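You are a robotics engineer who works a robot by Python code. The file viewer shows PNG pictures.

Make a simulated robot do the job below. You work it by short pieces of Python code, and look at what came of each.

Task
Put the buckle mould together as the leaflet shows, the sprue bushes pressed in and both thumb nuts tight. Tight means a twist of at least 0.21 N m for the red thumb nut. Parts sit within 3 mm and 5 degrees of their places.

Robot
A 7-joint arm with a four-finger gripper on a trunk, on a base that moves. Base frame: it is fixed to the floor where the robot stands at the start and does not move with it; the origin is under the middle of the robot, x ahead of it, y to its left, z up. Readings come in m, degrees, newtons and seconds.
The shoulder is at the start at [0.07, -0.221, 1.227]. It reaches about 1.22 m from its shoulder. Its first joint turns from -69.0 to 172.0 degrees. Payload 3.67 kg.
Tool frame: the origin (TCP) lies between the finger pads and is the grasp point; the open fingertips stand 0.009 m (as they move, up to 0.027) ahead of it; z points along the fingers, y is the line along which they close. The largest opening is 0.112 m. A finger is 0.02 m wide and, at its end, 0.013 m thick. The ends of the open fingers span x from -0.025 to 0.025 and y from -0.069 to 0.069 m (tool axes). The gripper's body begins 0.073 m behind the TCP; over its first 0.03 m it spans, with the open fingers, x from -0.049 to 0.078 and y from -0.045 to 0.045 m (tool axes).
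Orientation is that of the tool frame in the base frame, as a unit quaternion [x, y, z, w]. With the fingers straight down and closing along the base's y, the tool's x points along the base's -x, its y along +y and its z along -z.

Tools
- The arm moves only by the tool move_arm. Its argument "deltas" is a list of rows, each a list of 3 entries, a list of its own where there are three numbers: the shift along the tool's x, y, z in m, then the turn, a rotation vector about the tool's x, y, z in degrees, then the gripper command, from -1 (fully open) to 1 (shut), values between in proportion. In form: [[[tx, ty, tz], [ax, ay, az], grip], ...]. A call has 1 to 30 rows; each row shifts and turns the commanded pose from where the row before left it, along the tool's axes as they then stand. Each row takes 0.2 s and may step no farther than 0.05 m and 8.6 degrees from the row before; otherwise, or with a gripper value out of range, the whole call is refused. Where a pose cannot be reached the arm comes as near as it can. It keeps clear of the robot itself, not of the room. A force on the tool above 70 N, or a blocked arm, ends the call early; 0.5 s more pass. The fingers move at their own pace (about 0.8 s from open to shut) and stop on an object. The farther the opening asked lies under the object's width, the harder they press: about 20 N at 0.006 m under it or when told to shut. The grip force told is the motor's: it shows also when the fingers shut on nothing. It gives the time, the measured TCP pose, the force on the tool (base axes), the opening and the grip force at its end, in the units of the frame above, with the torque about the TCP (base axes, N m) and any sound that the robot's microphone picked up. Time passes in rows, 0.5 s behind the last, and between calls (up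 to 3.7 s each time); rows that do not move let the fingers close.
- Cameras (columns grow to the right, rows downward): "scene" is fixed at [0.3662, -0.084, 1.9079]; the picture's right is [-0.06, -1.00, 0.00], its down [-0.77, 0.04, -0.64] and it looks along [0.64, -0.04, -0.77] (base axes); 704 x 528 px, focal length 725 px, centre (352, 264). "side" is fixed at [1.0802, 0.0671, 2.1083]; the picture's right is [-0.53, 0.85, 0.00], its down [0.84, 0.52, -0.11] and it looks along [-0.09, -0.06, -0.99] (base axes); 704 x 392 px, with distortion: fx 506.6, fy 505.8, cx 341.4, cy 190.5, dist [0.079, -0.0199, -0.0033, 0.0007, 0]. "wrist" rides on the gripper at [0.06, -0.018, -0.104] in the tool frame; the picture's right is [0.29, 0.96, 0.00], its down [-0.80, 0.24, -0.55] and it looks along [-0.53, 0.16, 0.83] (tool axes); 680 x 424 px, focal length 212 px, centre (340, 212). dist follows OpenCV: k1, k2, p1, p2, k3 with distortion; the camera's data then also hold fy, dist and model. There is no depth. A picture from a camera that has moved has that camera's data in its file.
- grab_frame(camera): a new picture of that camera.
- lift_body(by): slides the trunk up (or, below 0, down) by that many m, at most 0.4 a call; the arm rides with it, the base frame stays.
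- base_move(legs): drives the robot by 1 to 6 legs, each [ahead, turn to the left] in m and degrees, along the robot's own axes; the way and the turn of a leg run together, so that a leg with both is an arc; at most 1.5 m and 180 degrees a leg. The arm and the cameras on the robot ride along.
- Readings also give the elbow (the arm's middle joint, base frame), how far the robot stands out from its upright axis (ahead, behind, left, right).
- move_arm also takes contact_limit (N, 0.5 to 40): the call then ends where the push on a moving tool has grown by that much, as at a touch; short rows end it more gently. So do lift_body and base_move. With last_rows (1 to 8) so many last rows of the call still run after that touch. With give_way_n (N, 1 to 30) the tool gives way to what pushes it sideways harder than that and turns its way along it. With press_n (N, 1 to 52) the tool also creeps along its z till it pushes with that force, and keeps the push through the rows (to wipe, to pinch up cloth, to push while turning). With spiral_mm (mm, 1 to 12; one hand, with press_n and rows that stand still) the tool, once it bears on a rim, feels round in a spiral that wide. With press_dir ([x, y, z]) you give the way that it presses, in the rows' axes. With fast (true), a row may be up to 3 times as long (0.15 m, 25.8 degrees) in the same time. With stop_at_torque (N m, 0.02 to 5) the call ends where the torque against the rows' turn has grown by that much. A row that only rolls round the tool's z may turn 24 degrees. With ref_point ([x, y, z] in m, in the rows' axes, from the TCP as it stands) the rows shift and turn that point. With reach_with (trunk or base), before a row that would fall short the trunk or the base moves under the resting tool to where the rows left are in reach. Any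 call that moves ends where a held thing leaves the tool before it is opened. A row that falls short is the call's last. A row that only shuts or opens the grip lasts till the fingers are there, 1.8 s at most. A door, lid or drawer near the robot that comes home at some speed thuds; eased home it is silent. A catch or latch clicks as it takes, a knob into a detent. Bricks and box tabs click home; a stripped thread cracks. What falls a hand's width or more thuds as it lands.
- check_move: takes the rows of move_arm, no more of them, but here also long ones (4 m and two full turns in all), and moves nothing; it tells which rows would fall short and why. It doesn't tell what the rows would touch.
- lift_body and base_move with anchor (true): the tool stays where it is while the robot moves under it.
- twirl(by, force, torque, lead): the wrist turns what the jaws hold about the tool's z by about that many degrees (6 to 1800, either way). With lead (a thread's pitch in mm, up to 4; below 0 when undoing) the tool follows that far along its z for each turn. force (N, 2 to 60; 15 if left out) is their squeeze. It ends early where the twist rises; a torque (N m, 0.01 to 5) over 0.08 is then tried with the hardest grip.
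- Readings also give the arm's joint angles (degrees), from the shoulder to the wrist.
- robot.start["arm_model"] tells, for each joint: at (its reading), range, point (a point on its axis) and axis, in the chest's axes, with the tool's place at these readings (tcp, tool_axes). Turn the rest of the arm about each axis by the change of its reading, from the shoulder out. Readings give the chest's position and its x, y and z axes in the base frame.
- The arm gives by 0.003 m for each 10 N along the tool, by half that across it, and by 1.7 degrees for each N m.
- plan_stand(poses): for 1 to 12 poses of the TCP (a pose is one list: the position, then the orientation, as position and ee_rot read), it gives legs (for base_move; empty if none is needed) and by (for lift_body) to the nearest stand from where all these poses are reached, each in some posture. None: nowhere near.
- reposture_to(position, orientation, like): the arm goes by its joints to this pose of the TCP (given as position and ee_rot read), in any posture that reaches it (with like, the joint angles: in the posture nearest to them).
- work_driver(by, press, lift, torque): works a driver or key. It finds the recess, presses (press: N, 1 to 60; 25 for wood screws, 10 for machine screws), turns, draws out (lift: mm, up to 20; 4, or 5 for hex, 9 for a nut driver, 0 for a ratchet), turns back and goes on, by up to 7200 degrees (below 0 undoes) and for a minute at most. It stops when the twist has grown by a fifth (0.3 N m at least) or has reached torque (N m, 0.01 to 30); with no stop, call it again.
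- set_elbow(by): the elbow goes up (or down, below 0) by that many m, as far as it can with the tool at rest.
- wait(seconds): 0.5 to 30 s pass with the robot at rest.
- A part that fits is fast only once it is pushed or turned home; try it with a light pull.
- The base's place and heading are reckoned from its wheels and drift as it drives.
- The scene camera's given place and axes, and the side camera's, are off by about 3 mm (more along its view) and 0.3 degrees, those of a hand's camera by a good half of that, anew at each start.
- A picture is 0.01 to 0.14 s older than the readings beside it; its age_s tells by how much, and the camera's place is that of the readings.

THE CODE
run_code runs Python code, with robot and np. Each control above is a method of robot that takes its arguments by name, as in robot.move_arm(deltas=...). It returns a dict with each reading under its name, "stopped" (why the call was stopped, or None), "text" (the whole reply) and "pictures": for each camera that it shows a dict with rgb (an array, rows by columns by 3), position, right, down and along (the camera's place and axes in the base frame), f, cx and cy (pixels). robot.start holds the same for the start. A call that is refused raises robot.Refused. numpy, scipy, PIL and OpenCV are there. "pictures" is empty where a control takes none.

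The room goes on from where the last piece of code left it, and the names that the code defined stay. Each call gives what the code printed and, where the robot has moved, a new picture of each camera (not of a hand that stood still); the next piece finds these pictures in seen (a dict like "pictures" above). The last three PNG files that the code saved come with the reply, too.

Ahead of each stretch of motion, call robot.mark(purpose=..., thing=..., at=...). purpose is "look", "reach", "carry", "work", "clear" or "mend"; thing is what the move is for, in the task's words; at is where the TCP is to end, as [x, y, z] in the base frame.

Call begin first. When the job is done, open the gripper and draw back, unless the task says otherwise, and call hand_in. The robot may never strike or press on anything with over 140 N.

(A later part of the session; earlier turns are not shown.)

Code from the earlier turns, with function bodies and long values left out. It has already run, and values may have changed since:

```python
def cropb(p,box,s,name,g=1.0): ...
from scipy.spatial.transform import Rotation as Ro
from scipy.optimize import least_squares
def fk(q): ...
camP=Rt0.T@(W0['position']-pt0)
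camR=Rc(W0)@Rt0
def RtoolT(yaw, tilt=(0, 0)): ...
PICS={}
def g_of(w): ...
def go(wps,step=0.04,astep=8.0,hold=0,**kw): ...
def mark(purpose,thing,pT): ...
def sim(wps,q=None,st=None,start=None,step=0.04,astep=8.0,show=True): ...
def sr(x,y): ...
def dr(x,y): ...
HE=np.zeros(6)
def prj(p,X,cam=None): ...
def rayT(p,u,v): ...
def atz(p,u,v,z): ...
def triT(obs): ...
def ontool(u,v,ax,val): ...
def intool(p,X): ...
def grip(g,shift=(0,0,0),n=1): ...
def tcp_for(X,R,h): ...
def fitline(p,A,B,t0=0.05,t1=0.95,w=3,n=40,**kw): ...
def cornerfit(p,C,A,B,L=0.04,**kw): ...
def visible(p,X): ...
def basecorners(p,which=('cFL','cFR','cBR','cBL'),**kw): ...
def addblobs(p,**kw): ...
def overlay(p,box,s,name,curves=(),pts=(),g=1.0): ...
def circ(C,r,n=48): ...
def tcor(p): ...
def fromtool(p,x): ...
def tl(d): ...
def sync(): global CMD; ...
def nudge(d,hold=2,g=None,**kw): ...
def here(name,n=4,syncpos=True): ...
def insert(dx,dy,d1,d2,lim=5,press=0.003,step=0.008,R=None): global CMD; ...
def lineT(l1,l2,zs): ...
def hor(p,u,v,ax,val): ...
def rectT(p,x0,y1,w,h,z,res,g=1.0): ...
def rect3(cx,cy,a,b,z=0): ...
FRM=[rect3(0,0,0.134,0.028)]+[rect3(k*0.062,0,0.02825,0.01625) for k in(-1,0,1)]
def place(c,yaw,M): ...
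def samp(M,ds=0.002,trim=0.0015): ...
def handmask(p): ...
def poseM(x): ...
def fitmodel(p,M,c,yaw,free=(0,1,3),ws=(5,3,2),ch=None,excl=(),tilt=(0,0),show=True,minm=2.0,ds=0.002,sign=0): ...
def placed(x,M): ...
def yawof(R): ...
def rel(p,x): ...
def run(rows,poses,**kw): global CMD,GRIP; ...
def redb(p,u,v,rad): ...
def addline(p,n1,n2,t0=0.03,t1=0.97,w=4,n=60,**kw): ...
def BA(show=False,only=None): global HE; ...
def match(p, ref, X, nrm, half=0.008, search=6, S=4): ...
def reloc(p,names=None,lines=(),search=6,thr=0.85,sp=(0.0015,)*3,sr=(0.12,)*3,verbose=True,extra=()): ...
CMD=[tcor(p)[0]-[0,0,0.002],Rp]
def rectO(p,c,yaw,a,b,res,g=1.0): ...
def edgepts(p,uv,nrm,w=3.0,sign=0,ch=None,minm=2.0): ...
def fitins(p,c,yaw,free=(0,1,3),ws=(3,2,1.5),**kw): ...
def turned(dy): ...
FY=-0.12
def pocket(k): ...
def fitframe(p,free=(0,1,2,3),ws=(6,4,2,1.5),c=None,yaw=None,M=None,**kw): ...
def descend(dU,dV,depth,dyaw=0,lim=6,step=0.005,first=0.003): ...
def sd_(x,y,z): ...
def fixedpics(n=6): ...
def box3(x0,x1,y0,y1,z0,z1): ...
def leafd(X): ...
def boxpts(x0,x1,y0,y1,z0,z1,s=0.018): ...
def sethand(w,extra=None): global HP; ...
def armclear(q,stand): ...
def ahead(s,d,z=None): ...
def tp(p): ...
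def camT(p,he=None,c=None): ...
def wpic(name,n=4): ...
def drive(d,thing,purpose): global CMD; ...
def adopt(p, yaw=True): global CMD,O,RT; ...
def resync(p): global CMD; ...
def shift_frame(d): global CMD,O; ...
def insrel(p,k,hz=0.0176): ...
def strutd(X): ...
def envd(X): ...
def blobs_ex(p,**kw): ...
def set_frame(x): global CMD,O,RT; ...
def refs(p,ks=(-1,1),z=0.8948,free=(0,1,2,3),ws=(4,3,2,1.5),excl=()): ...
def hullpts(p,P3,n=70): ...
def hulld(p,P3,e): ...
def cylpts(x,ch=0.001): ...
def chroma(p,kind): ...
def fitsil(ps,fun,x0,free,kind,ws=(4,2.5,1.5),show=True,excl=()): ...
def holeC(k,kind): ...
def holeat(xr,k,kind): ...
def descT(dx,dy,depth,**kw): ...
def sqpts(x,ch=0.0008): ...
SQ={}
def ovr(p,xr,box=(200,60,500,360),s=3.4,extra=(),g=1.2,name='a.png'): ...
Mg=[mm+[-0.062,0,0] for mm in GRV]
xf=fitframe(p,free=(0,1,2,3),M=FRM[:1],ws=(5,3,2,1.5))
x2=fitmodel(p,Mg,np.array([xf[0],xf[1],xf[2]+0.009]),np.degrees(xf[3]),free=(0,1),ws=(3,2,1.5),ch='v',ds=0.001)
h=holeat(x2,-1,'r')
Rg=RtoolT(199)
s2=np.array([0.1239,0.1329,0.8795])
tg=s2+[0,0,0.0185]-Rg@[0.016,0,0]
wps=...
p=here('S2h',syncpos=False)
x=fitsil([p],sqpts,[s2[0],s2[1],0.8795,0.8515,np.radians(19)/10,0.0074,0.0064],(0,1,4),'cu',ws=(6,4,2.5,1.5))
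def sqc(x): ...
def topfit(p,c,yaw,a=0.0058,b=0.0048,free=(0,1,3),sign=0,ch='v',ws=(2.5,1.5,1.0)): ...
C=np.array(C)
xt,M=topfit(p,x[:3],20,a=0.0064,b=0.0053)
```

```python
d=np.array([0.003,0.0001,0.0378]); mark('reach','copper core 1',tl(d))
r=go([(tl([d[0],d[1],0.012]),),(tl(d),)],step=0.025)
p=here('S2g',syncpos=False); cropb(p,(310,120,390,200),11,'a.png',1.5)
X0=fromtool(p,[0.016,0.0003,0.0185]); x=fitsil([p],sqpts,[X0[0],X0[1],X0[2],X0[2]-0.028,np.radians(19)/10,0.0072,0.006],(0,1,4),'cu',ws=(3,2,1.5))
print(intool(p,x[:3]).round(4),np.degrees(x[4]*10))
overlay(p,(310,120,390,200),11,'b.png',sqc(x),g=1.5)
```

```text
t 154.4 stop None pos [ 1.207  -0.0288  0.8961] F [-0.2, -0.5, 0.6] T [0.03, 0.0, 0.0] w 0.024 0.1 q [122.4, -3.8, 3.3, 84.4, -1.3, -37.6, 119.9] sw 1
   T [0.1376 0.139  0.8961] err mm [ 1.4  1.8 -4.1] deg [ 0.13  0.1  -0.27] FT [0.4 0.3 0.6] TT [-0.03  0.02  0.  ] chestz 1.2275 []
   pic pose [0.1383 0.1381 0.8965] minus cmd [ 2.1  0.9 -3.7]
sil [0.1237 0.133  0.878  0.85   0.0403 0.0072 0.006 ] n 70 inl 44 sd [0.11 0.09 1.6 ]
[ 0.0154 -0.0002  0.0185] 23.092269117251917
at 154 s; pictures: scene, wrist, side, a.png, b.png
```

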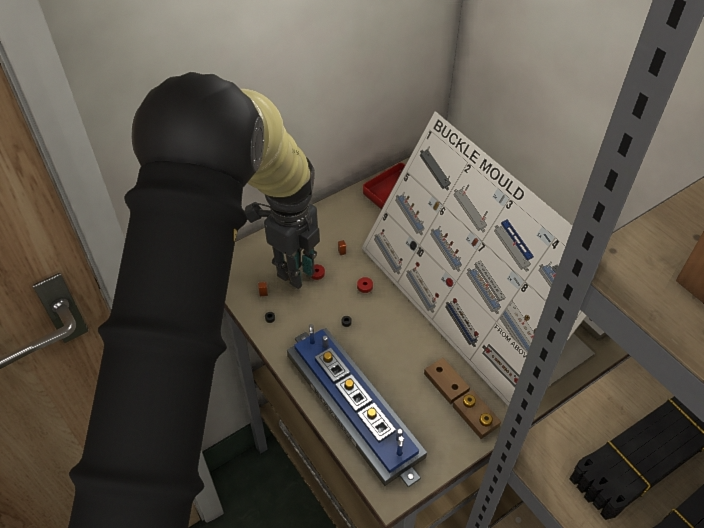

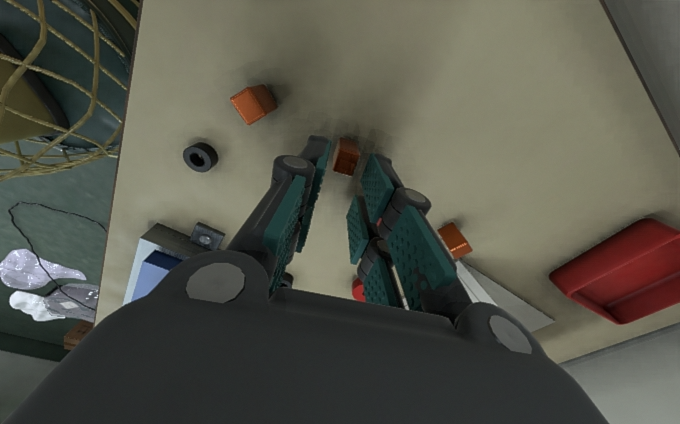

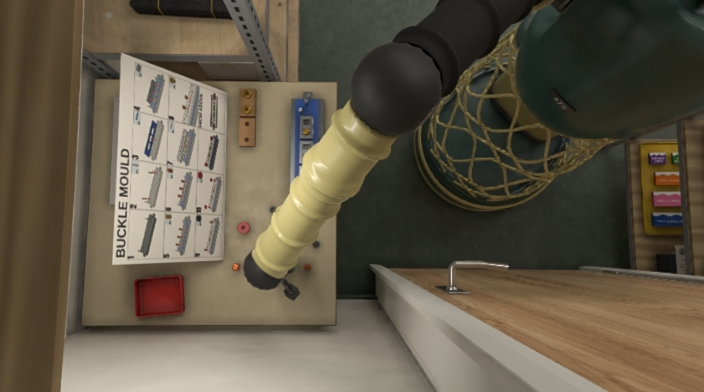

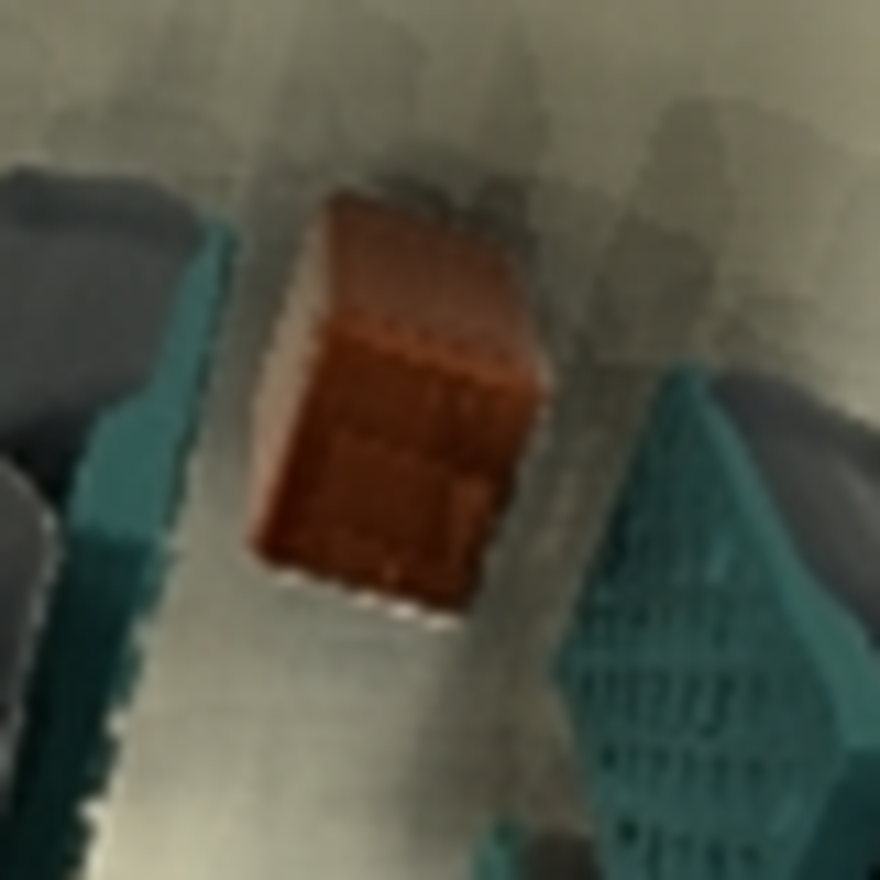

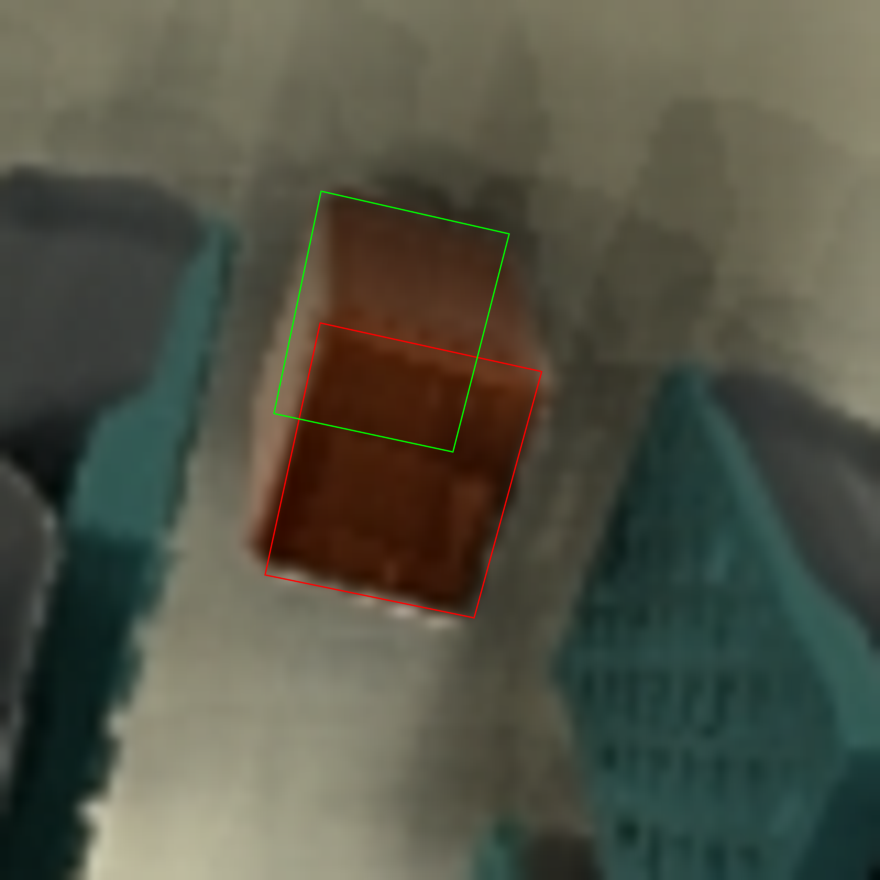

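```python
r=grip(1.0,(0,-0.0004,-0.0008),n=1)
p=here('S2c',syncpos=False); cropb(p,(310,120,390,200),11,'a.png',1.5)
Rp=RtoolT(270+FY); t1=holeC(1,'s')+[0,0,0.0465+0.008]-Rp@[0.0157,0.0004,0]; print(t1)
wps=[(CMD[0]+[0,0,0.045],),(CMD[0]+[0.04,0,0.085],RtoolT(210)),(np.array([0.30,0.125,0.99]),RtoolT(238)),(t1+[-0.03,0.006,0.03],Rp),(t1,)]
sim(wps)
```

```text
t 155.2 stop None pos [ 1.2049 -0.0284  0.8973] F [0.6, -0.3, -0.5] T [-0.01, -0.04, 0.01] w 0.0131 20.2 q [122.5, -3.8, 3.3, 84.6, -1.2, -37.7, 119.9] sw 1
   T [0.1392 0.1376 0.8973] err mm [ 2.9  0.7 -3.7] deg [ 0.13  0.1  -0.12] FT [-0.3  0.6 -0.5] TT [0.03 0.03 0.01] chestz 1.2275 []
   pic pose [0.1378 0.1362 0.8984] minus cmd [ 1.5 -0.6 -2.6]
[0.4818 0.0948 0.9492]
sim n=13 arm 76 rack hand 91 lw lim 19 sw 15 [145.  23.  -6. 123. -41. -24.  63.]
at 155 s; pictures: scene, wrist, side, a.png
```

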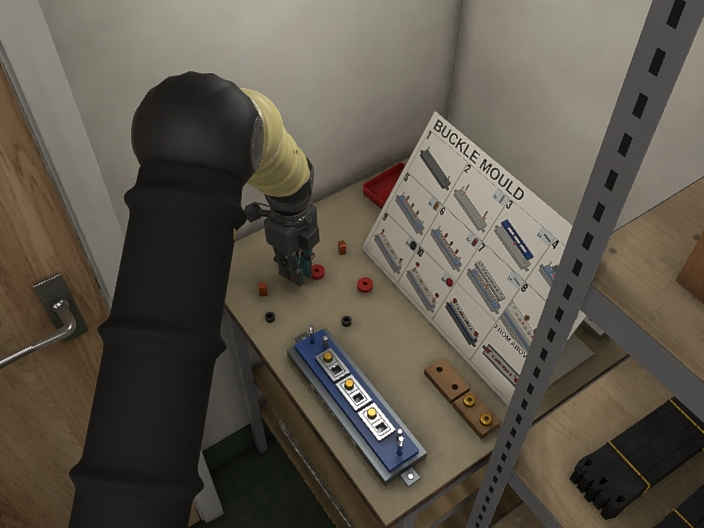

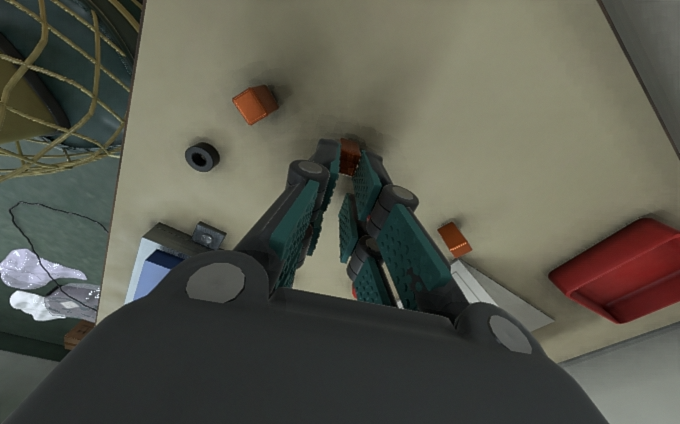

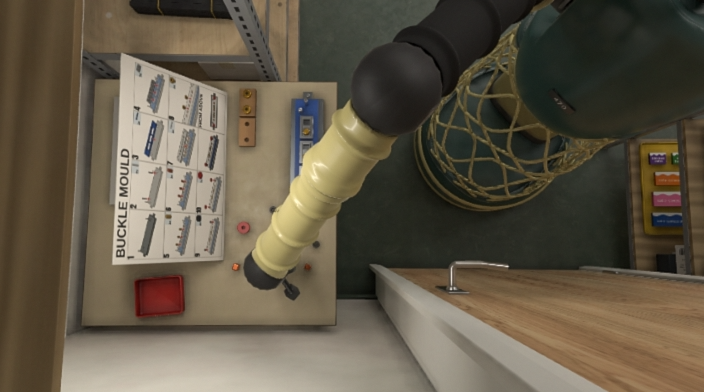

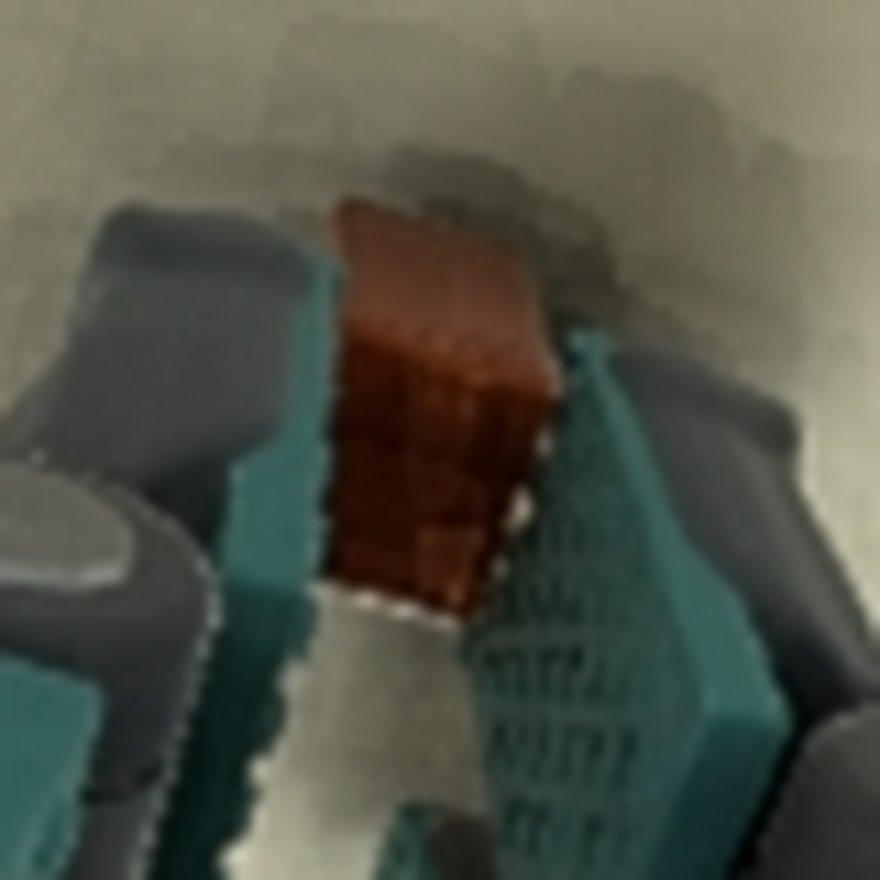

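```python
def prjtool(X):
    o=camP+HE[:3]; Rc=(camR@Ro.from_rotvec(HE[3:]).as_matrix().T); c=(np.atleast_2d(X)-o)@Rc.T; return np.c_[340+212.4*c[:,0]/c[:,2],212+212.4*c[:,1]/c[:,2]]
def boxfit(obs,a,b,zt,box=(310,120),s=11,free=(0,1,3),ch=0.0006):
    # obs: list of ((sx,sy,top?),(u,v))
    def pts(x):
        R=Ro.from_euler('z',x[3]).as_matrix(); return np.array([R@[sx*a,sy*b,0]+[x[0],x[1],x[2]+(ch if t else 0.028-ch)] for (sx,sy,t),_ in obs])
    uv=np.array([[box[0]+u/s-.5,box[1]+v/s-.5] for _,(u,v) in obs]); x=np.array([0.016,0,zt,0]); free=list(free)
    def f(y): z=x.copy(); z[free]=y; return (prjtool(pts(z))-uv).ravel()
    s_=least_squares(f,x[free],x_scale=1e-3); x[free]=s_.x; print(x[:3].round(4),'yaw %.1f'%np.degrees(x[3]),s_.fun.round(1)); return x
obs=[((1,-1,0),(335,195)),((1,1,0),(518,243)),((1,1,1),(562,393)),((-1,1,1),(470,625))]
boxfit(obs,0.0074,0.0064,0.0185); boxfit(obs,0.0074,0.0064,0.0185,free=(0,1,2,3))
mark('carry','copper core 1',t1)
r=go(wps)
p=here('S2p',syncpos=False)
xr=refs(p,ks=(-1,0,1),ws=(6,4,3,2,1.5))
h=holeat(xr,1,'s'); print(intool(p,h).round(4)); rel(p,xr)
ovr(p,xr,box=(130,60,470,260),s=4,extra=[rect3(h,0.0067,0.00775) if False else circ(h,0.001)])
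cropb(p,(310,120,390,200),11,'b.png',1.5)
```

```text
[0.015  0.0001 0.0185] yaw -0.4 [-0.6 -0.7  0.7  0.3 -0.3 -0.4  0.2  1. ]
[0.0137 0.0008 0.023 ] yaw -0.1 [-0.1 -0.3  0.5  0.6 -0.5 -0.4  0.2  0.1]
t 158.7 stop None pos [ 0.8923 -0.179   0.9464] F [0.4, 0.5, -0.4] T [0.01, 0.0, 0.0] w 0.0131 20.2 q [145.0, 22.6, -6.0, 123.5, -41.3, -22.9, 63.4] sw 15
   T [0.4836 0.0954 0.9464] err mm [ 1.7  0.5 -2.8] deg [0.26 0.01 0.02] FT [-0.6 -0.2 -0.4] TT [-0.01  0.01  0.  ] chestz 1.229 []
   pic pose [0.4846 0.0925 0.9461] minus cmd [ 2.8 -2.3 -3.1]
fit [0.4065 0.0778 0.8935] yaw -0.50 tilt [0. 0.] inl 297/307 rms 0.17 sd [0.1  0.05 0.16 0.52]
[0.0157 0.0035 0.0525]
   in tool [0.0151 0.0782 0.0523] x-axis [ 0.0075 -1.      0.0023] z-axis [-0.0059 -0.0023 -1.    ] tool yaw 269.93 tool z [ 0.0023  0.0059 -1.    ]
at 159 s; pictures: scene, wrist, side, a.png, b.png
```

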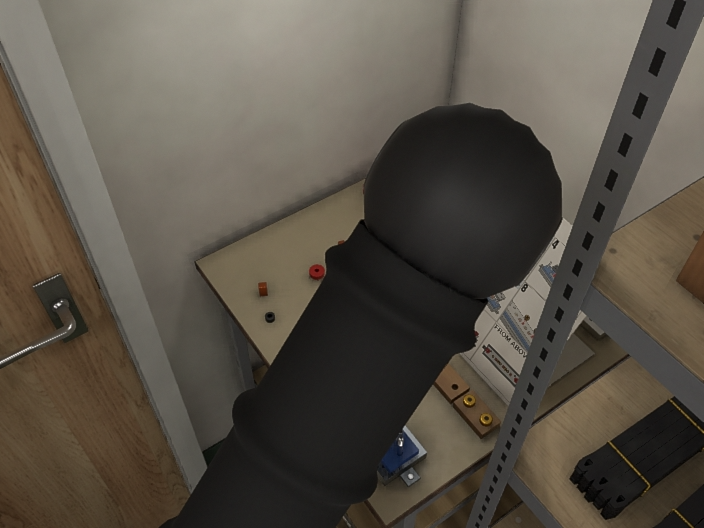

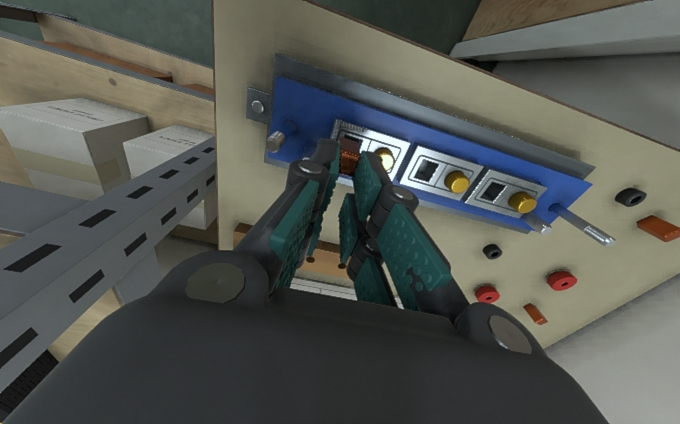

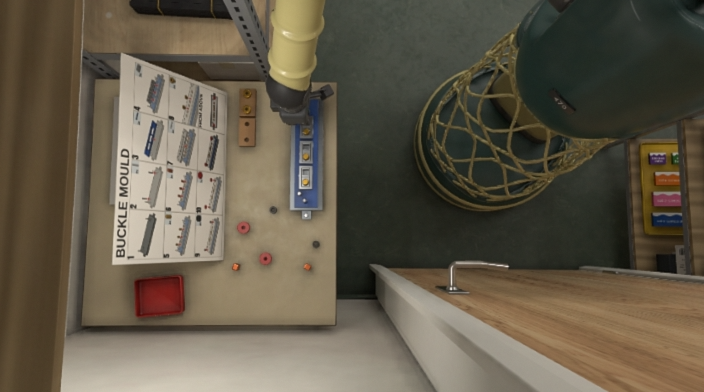

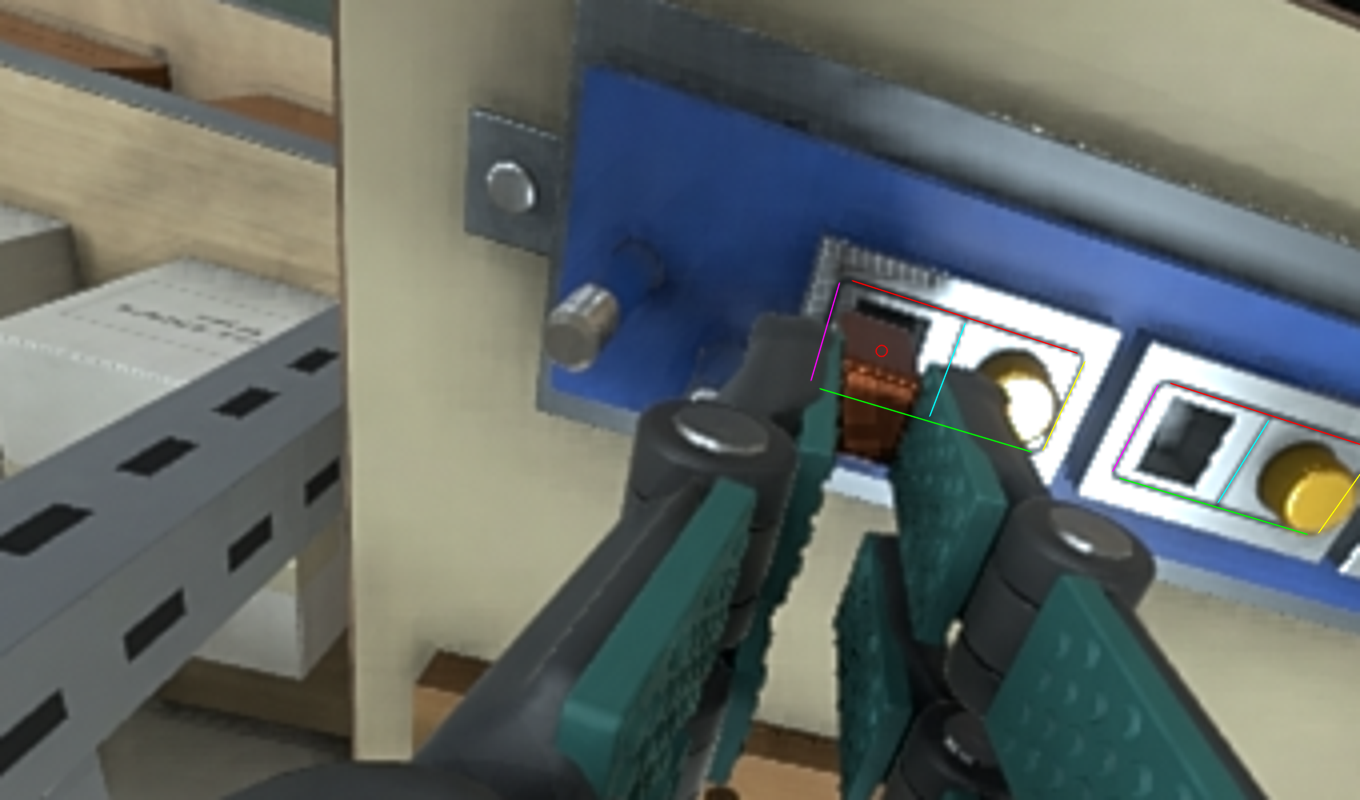

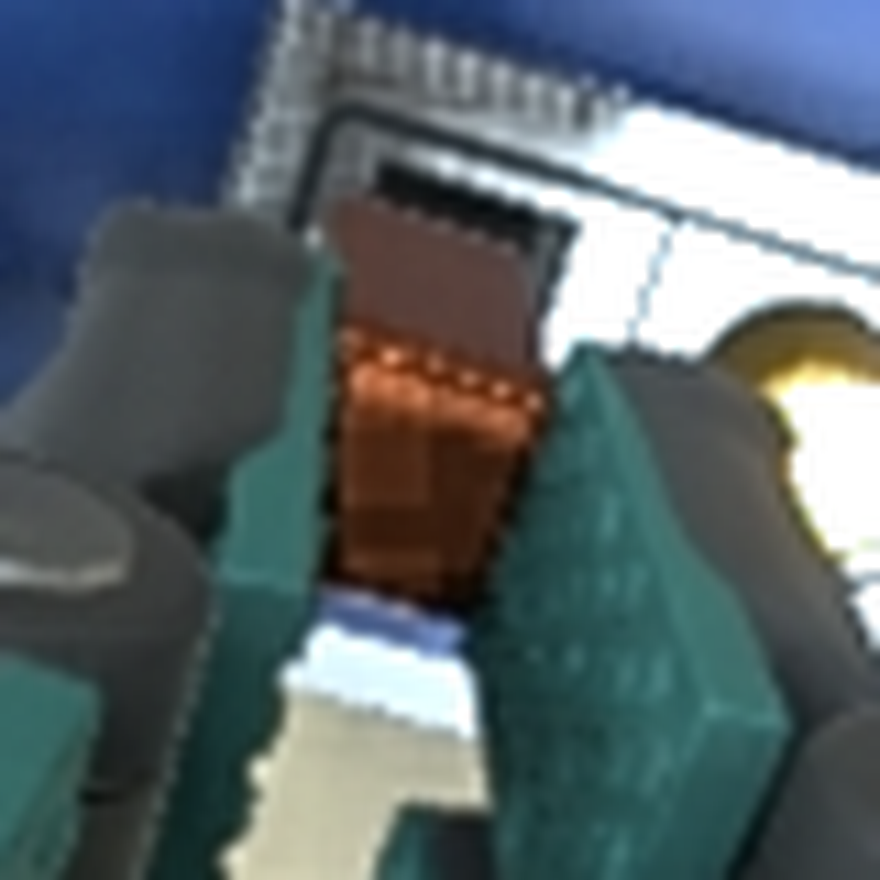

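```python
r=descT(0.0006,0.0028,0.0145,dyaw=-0.3,lim=4,first=0.002)
p=here('S2i',syncpos=False)
xr=refs(p,ks=(-1,0,1),ws=(6,4,3,2,1.5))
h=holeat(xr,1,'s'); print(intool(p,h).round(4))
cropb(p,(310,120,390,200),11,'b.png',1.5)
```

```text
t 160.1 stop None pos [ 0.8947 -0.1772  0.9308] F [0.0, -0.9, -0.6] T [0.0, -0.02, 0.02] w 0.0131 19.8 q [143.0, 22.4, -5.5, 123.1, -42.7, -21.6, 65.5] sw 14
   T [0.4806 0.0951 0.9308] err mm [ 1.5  0.9 -3.9] deg [ 0.47 -0.14 -0.19] FT [ 0.5  0.8 -0.6] TT [0.01 0.02 0.02] chestz 1.2288 []
   went down 15.6 mm
   pic pose [0.4809 0.0943 0.9312] minus cmd [ 1.9  0.  -3.5]
fit [0.4065 0.0797 0.8937] yaw -0.48 tilt [0. 0.] inl 283/293 rms 0.17 sd [0.12 0.06 0.17 0.48]
[ 0.0153 -0.0003  0.0375]
at 160 s; pictures: scene, wrist, side, b.png
```

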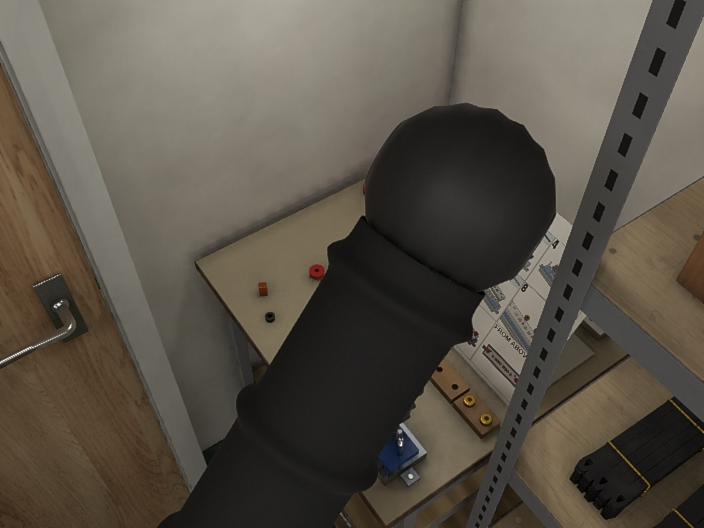

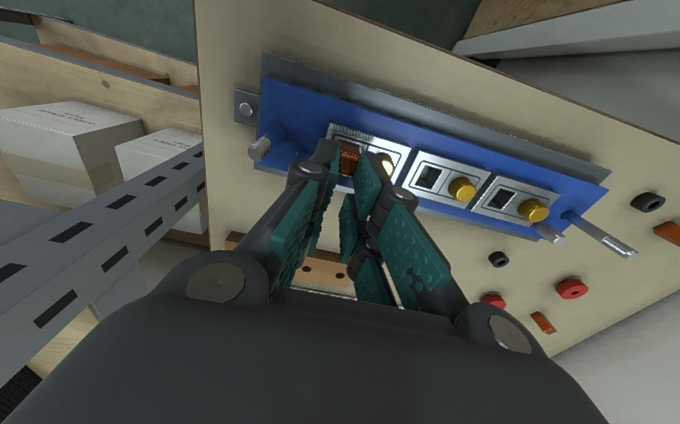

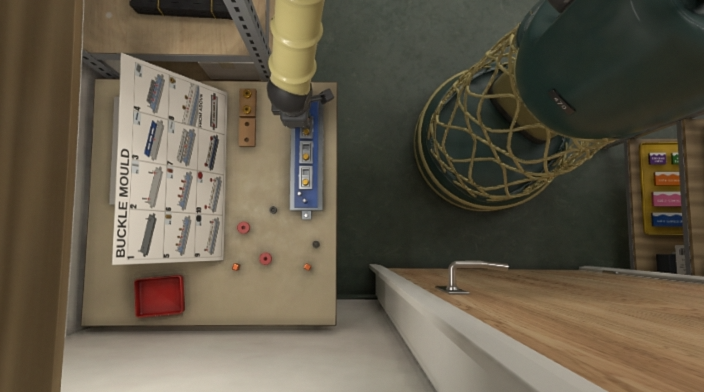

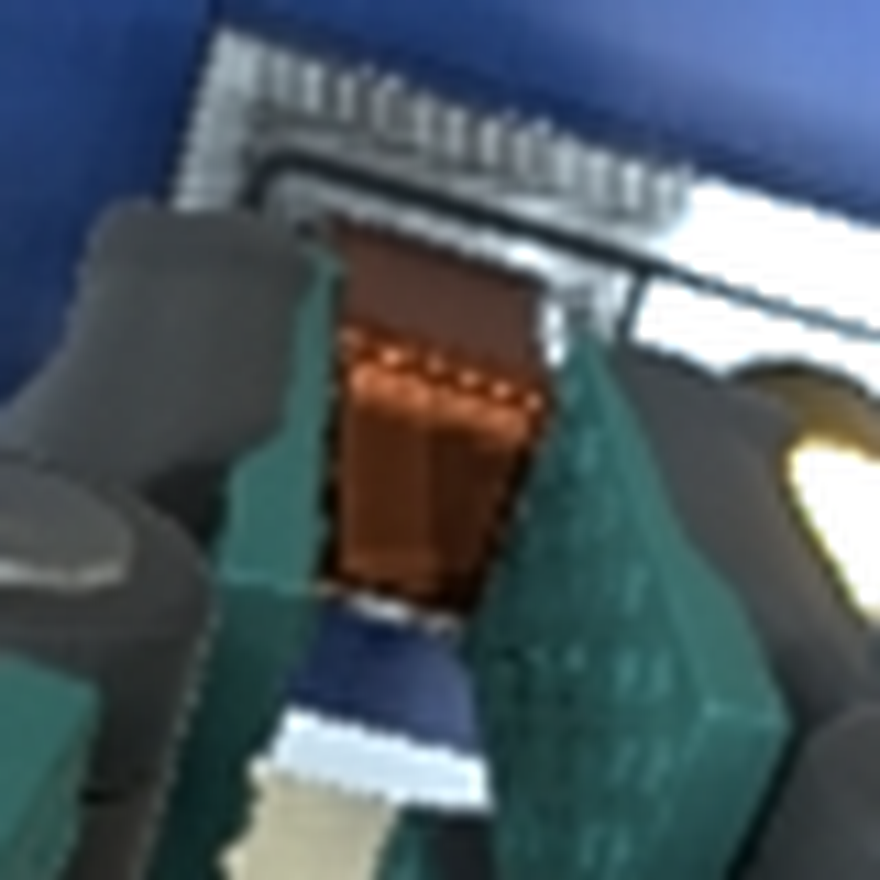

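```python
mark('clear','copper core 1',CMD[0])
r=grip(g_of(0.0175),n=1)
p=here('S2d',syncpos=False); cropb(p,(310,120,390,200),11,'b.png',1.5)
xr=refs(p,ks=(-1,0,1),ws=(3,2,1.5)); h=holeat(xr,1,'s')
x=[h[0],h[1],h[2]+0.010,h[2],np.radians(90)/10,0.0074,0.0064]
overlay(p,(310,120,390,200),11,'a.png',sqc(np.array(x)),g=1.5)
```

```text
t 160.9 stop None pos [ 0.895  -0.1777  0.93  ] F [0.1, -0.1, 0.3] T [0.03, 0.01, 0.0] w 0.0173 0.1 q [143.0, 22.5, -5.5, 123.0, -42.6, -21.7, 65.5] sw 14
   T [0.4806 0.0957 0.93  ] err mm [ 1.6  1.5 -4.7] deg [ 0.31 -0.09 -0.19] FT [-0.   0.1  0.3] TT [-0.03  0.01  0.  ] chestz 1.2288 ['mean force: [-0.18, -0.32, -0.15]']
   pic pose [0.4813 0.0935 0.9299] minus cmd [ 2.2 -0.7 -4.8]
fit [0.4067 0.0788 0.8928] yaw -0.51 tilt [0. 0.] inl 299/305 rms 0.18 sd [0.12 0.06 0.17 0.44]
at 161 s; pictures: scene, wrist, side, b.png, a.png
```

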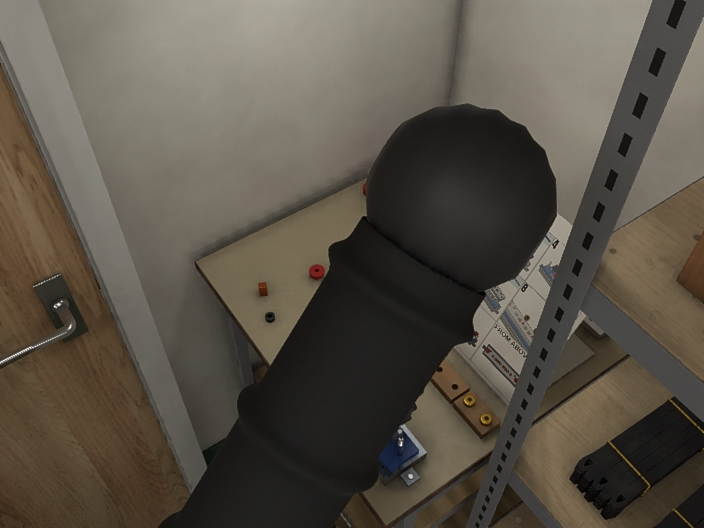

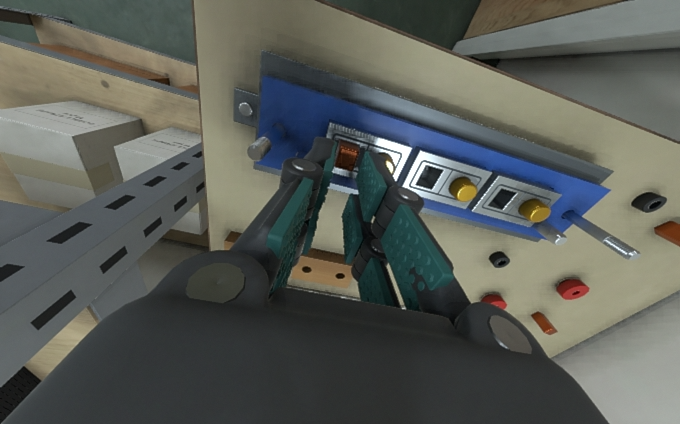

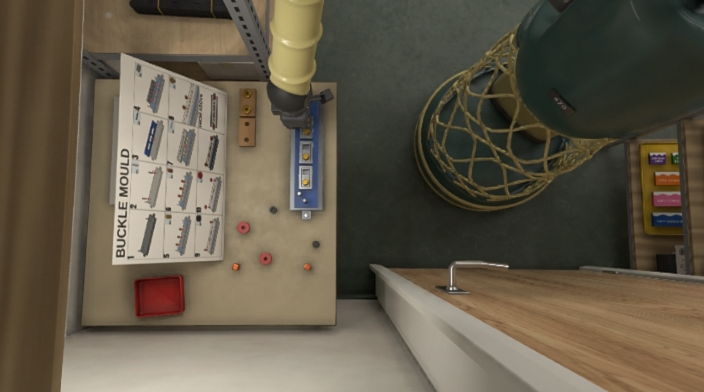

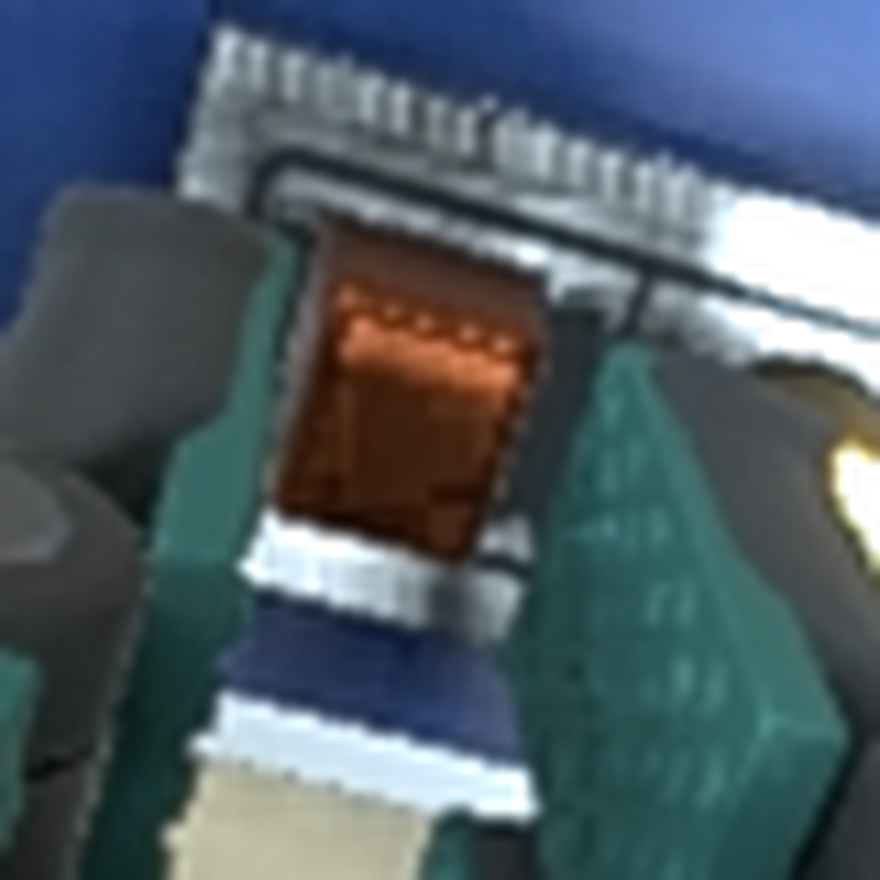

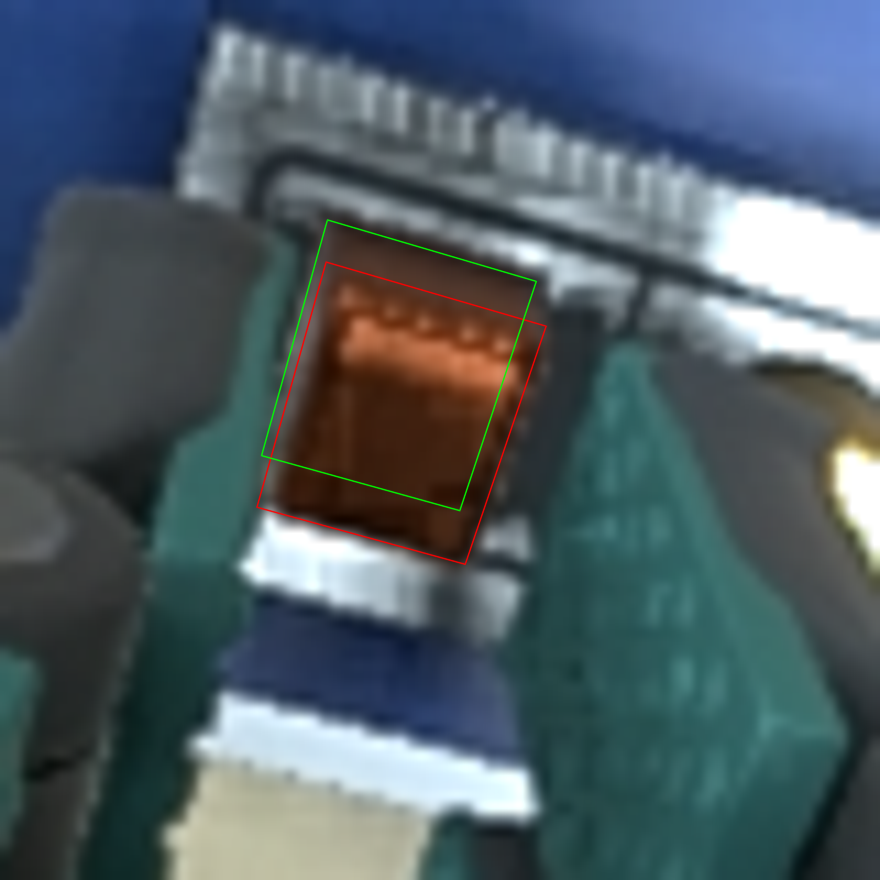

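```python
x3=fitsil([PICS['S2h'],PICS['S2g'],PICS['C2h']],sqpts,[0.1287,0.0741,0.8795,0.8515,np.radians(60.7)/10,0.0072,0.006],(0,1,4),'cu',ws=(5,3,2)); print(np.degrees(x3[4]*10))
Rg=RtoolT(241); s3=np.array([0.1287,0.0741,0.8795]); tg=s3+[0,0,0.0195]-Rg@[0.016,0,0]
wps=[(CMD[0]+[0,0,0.025],),(CMD[0]+[-0.03,0.004,0.046],None,g_of(0.024)),(np.array([0.26,0.10,0.98]),RtoolT(250)),(tg+[0.015,0,0.058],Rg),(tg+[0,0,0.04],)]
sethand(0.024); sim(wps)
mark('reach','copper core 2',tg)
r=go(wps)
p=here('S3h',syncpos=False)
x=fitsil([p],sqpts,[s3[0],s3[1],0.8795,0.8515,np.radians(60.7)/10,0.0072,0.006],(0,1,4),'cu',ws=(6,4,2.5,1.5))
print(intool(p,x[:3]).round(4),np.degrees(x[4]*10),yawof(tcor(p)[1]))
overlay(p,(310,100,390,180),11,'a.png',sqc(x),g=1.2); cropb(p,(310,100,390,180),11,'b.png',1.2)
```

```text
sil [0.1283 0.0741 0.8795 0.8515 0.1072 0.0072 0.006 ] n 209 inl 97 sd [0.06 0.06 1.17]
61.44877923171423
sim n=11 arm 78 rack hand 95 rack lim 21 sw 11 [127.   1.  13.  91. -18. -39.  93.]
t 163.6 stop None pos [1.1787 0.0143 0.9359] F [-1.2, -0.1, -0.5] T [0.01, 0.0, -0.01] w 0.0246 0.1 q [127.4, 0.3, 12.1, 91.1, -16.6, -38.0, 92.2] sw 10
   T [0.1381 0.0875 0.9359] err mm [ 1.7 -0.6 -3.1] deg [ 0.28 -0.17  0.02] FT [ 1.1 -0.6 -0.5] TT [-0.01  0.01 -0.01] chestz 1.2273 []
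   pic pose [0.1384 0.0863 0.9364] minus cmd [ 1.9 -1.7 -2.6]
sil [0.1284 0.0732 0.8795 0.8515 0.1143 0.0072 0.006 ] n 70 inl 56 sd [0.12 0.13 2.31]
[0.0166 0.0024 0.0568] 65.47023646998139 241.15584941164695
at 164 s; pictures: scene, wrist, side, a.png, b.png
```

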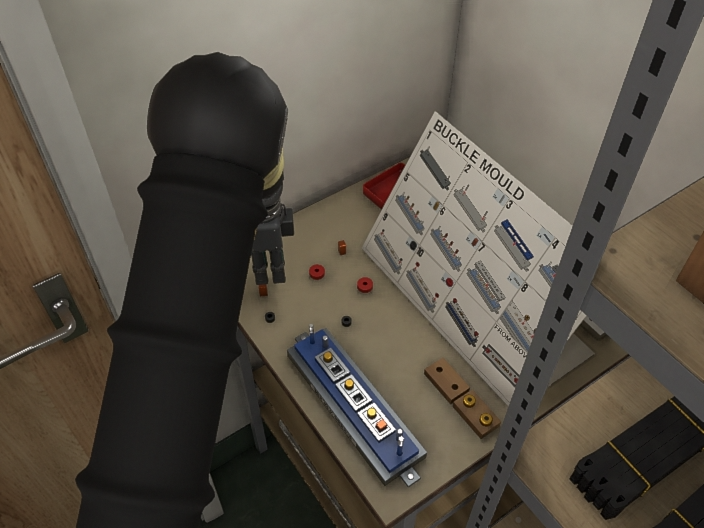

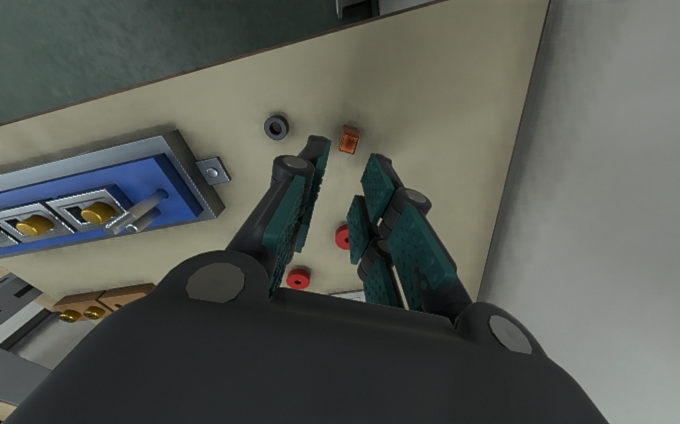

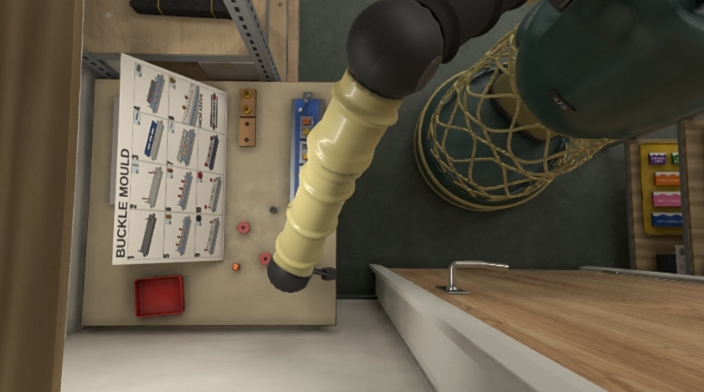

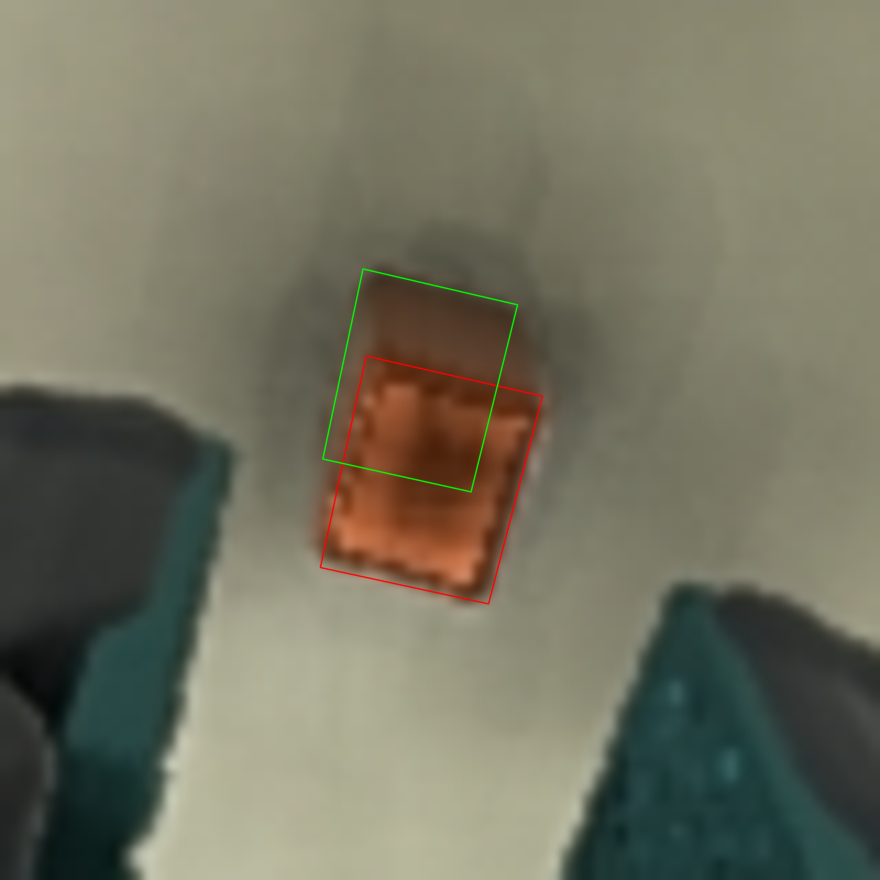

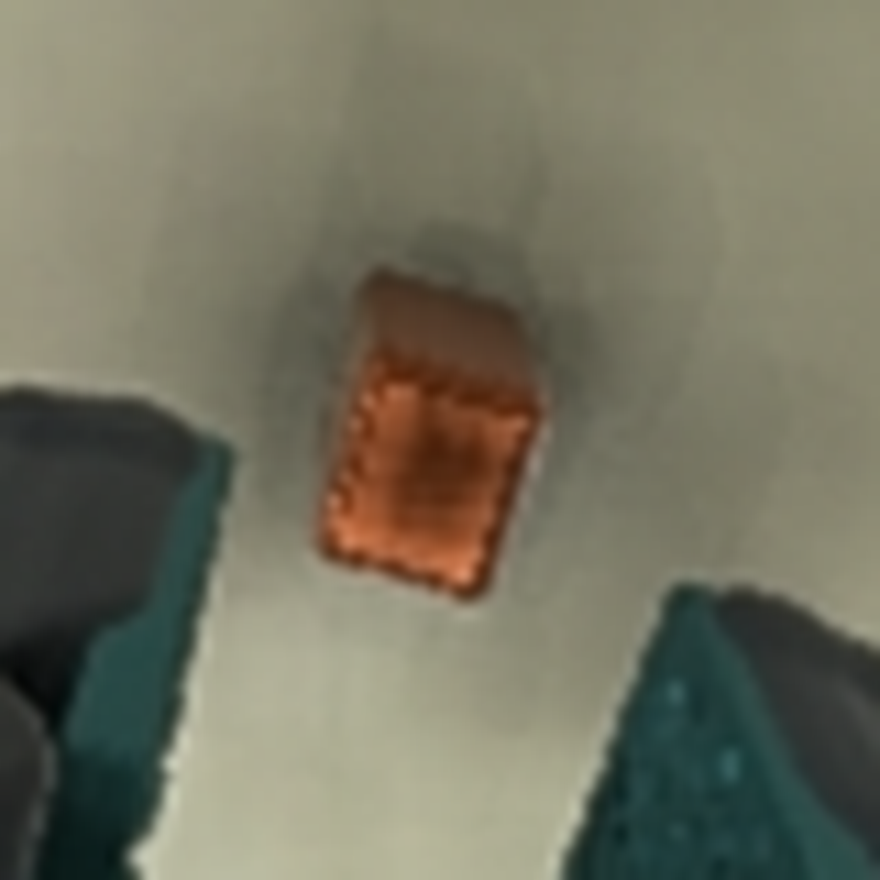

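```python
d=np.array([0.0004,0.0018,0.0378]); mark('reach','copper core 2',tl(d))
r=go([(tl([d[0],d[1],0.012]),),(tl(d),)],step=0.025)
p=here('S3g',syncpos=False)
X0=fromtool(p,[0.016,0.0003,0.0185]); x=fitsil([p],sqpts,[X0[0],X0[1],X0[2],X0[2]-0.028,np.radians(61)/10,0.0072,0.006],(0,1,4),'cu',ws=(3,2,1.5))
a=intool(p,x[:3]); print(a.round(4),np.degrees(x[4]*10))
overlay(p,(310,120,390,200),11,'b.png',sqc(x),g=1.5)
assert abs(a[0]-0.016)<0.002 and abs(a[1])<0.0015
r=grip(1.0,(0,float(a[1]*0.8),0),n=1)
p=here('S3c',syncpos=False); cropb(p,(310,120,390,200),11,'a.png',1.5)
```

```text
t 164.6 stop None pos [1.1806 0.0123 0.899 ] F [-0.2, 1.0, 0.0] T [0.03, -0.01, -0.01] w 0.0246 0.1 q [124.1, 0.3, 12.0, 90.1, -18.1, -35.7, 93.1] sw 10
   T [0.1376 0.0902 0.899 ] err mm [ 2.9  1.6 -2.2] deg [0.47 0.   0.1 ] FT [-0.4 -0.9  0. ] TT [-0.02  0.02 -0.01] chestz 1.2274 []
   pic pose [0.1381 0.0872 0.8987] minus cmd [ 3.4 -1.4 -2.5]
sil [0.1292 0.0719 0.8802 0.8522 0.1125 0.0072 0.006 ] n 70 inl 49 sd [0.08 0.11 1.74]
[0.0178 0.0004 0.0185] 64.46579976620767
t 165.3 stop None pos [1.1793 0.0144 0.8984] F [-0.8, -0.3, 0.3] T [-0.01, 0.0, -0.02] w 0.0134 20.4 q [124.0, 0.3, 12.0, 90.1, -18.1, -35.6, 93.1] sw 10
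   T [0.1376 0.0877 0.8984] err mm [ 3.1 -1.1 -2.8] deg [0.47 0.   0.1 ] FT [ 0.8 -0.2  0.3] TT [ 0.01 -0.01 -0.02] chestz 1.2273 []
   pic pose [0.1361 0.0866 0.8985] minus cmd [ 1.7 -2.2 -2.7]
at 165 s; pictures: scene, wrist, side, b.png, a.png
```

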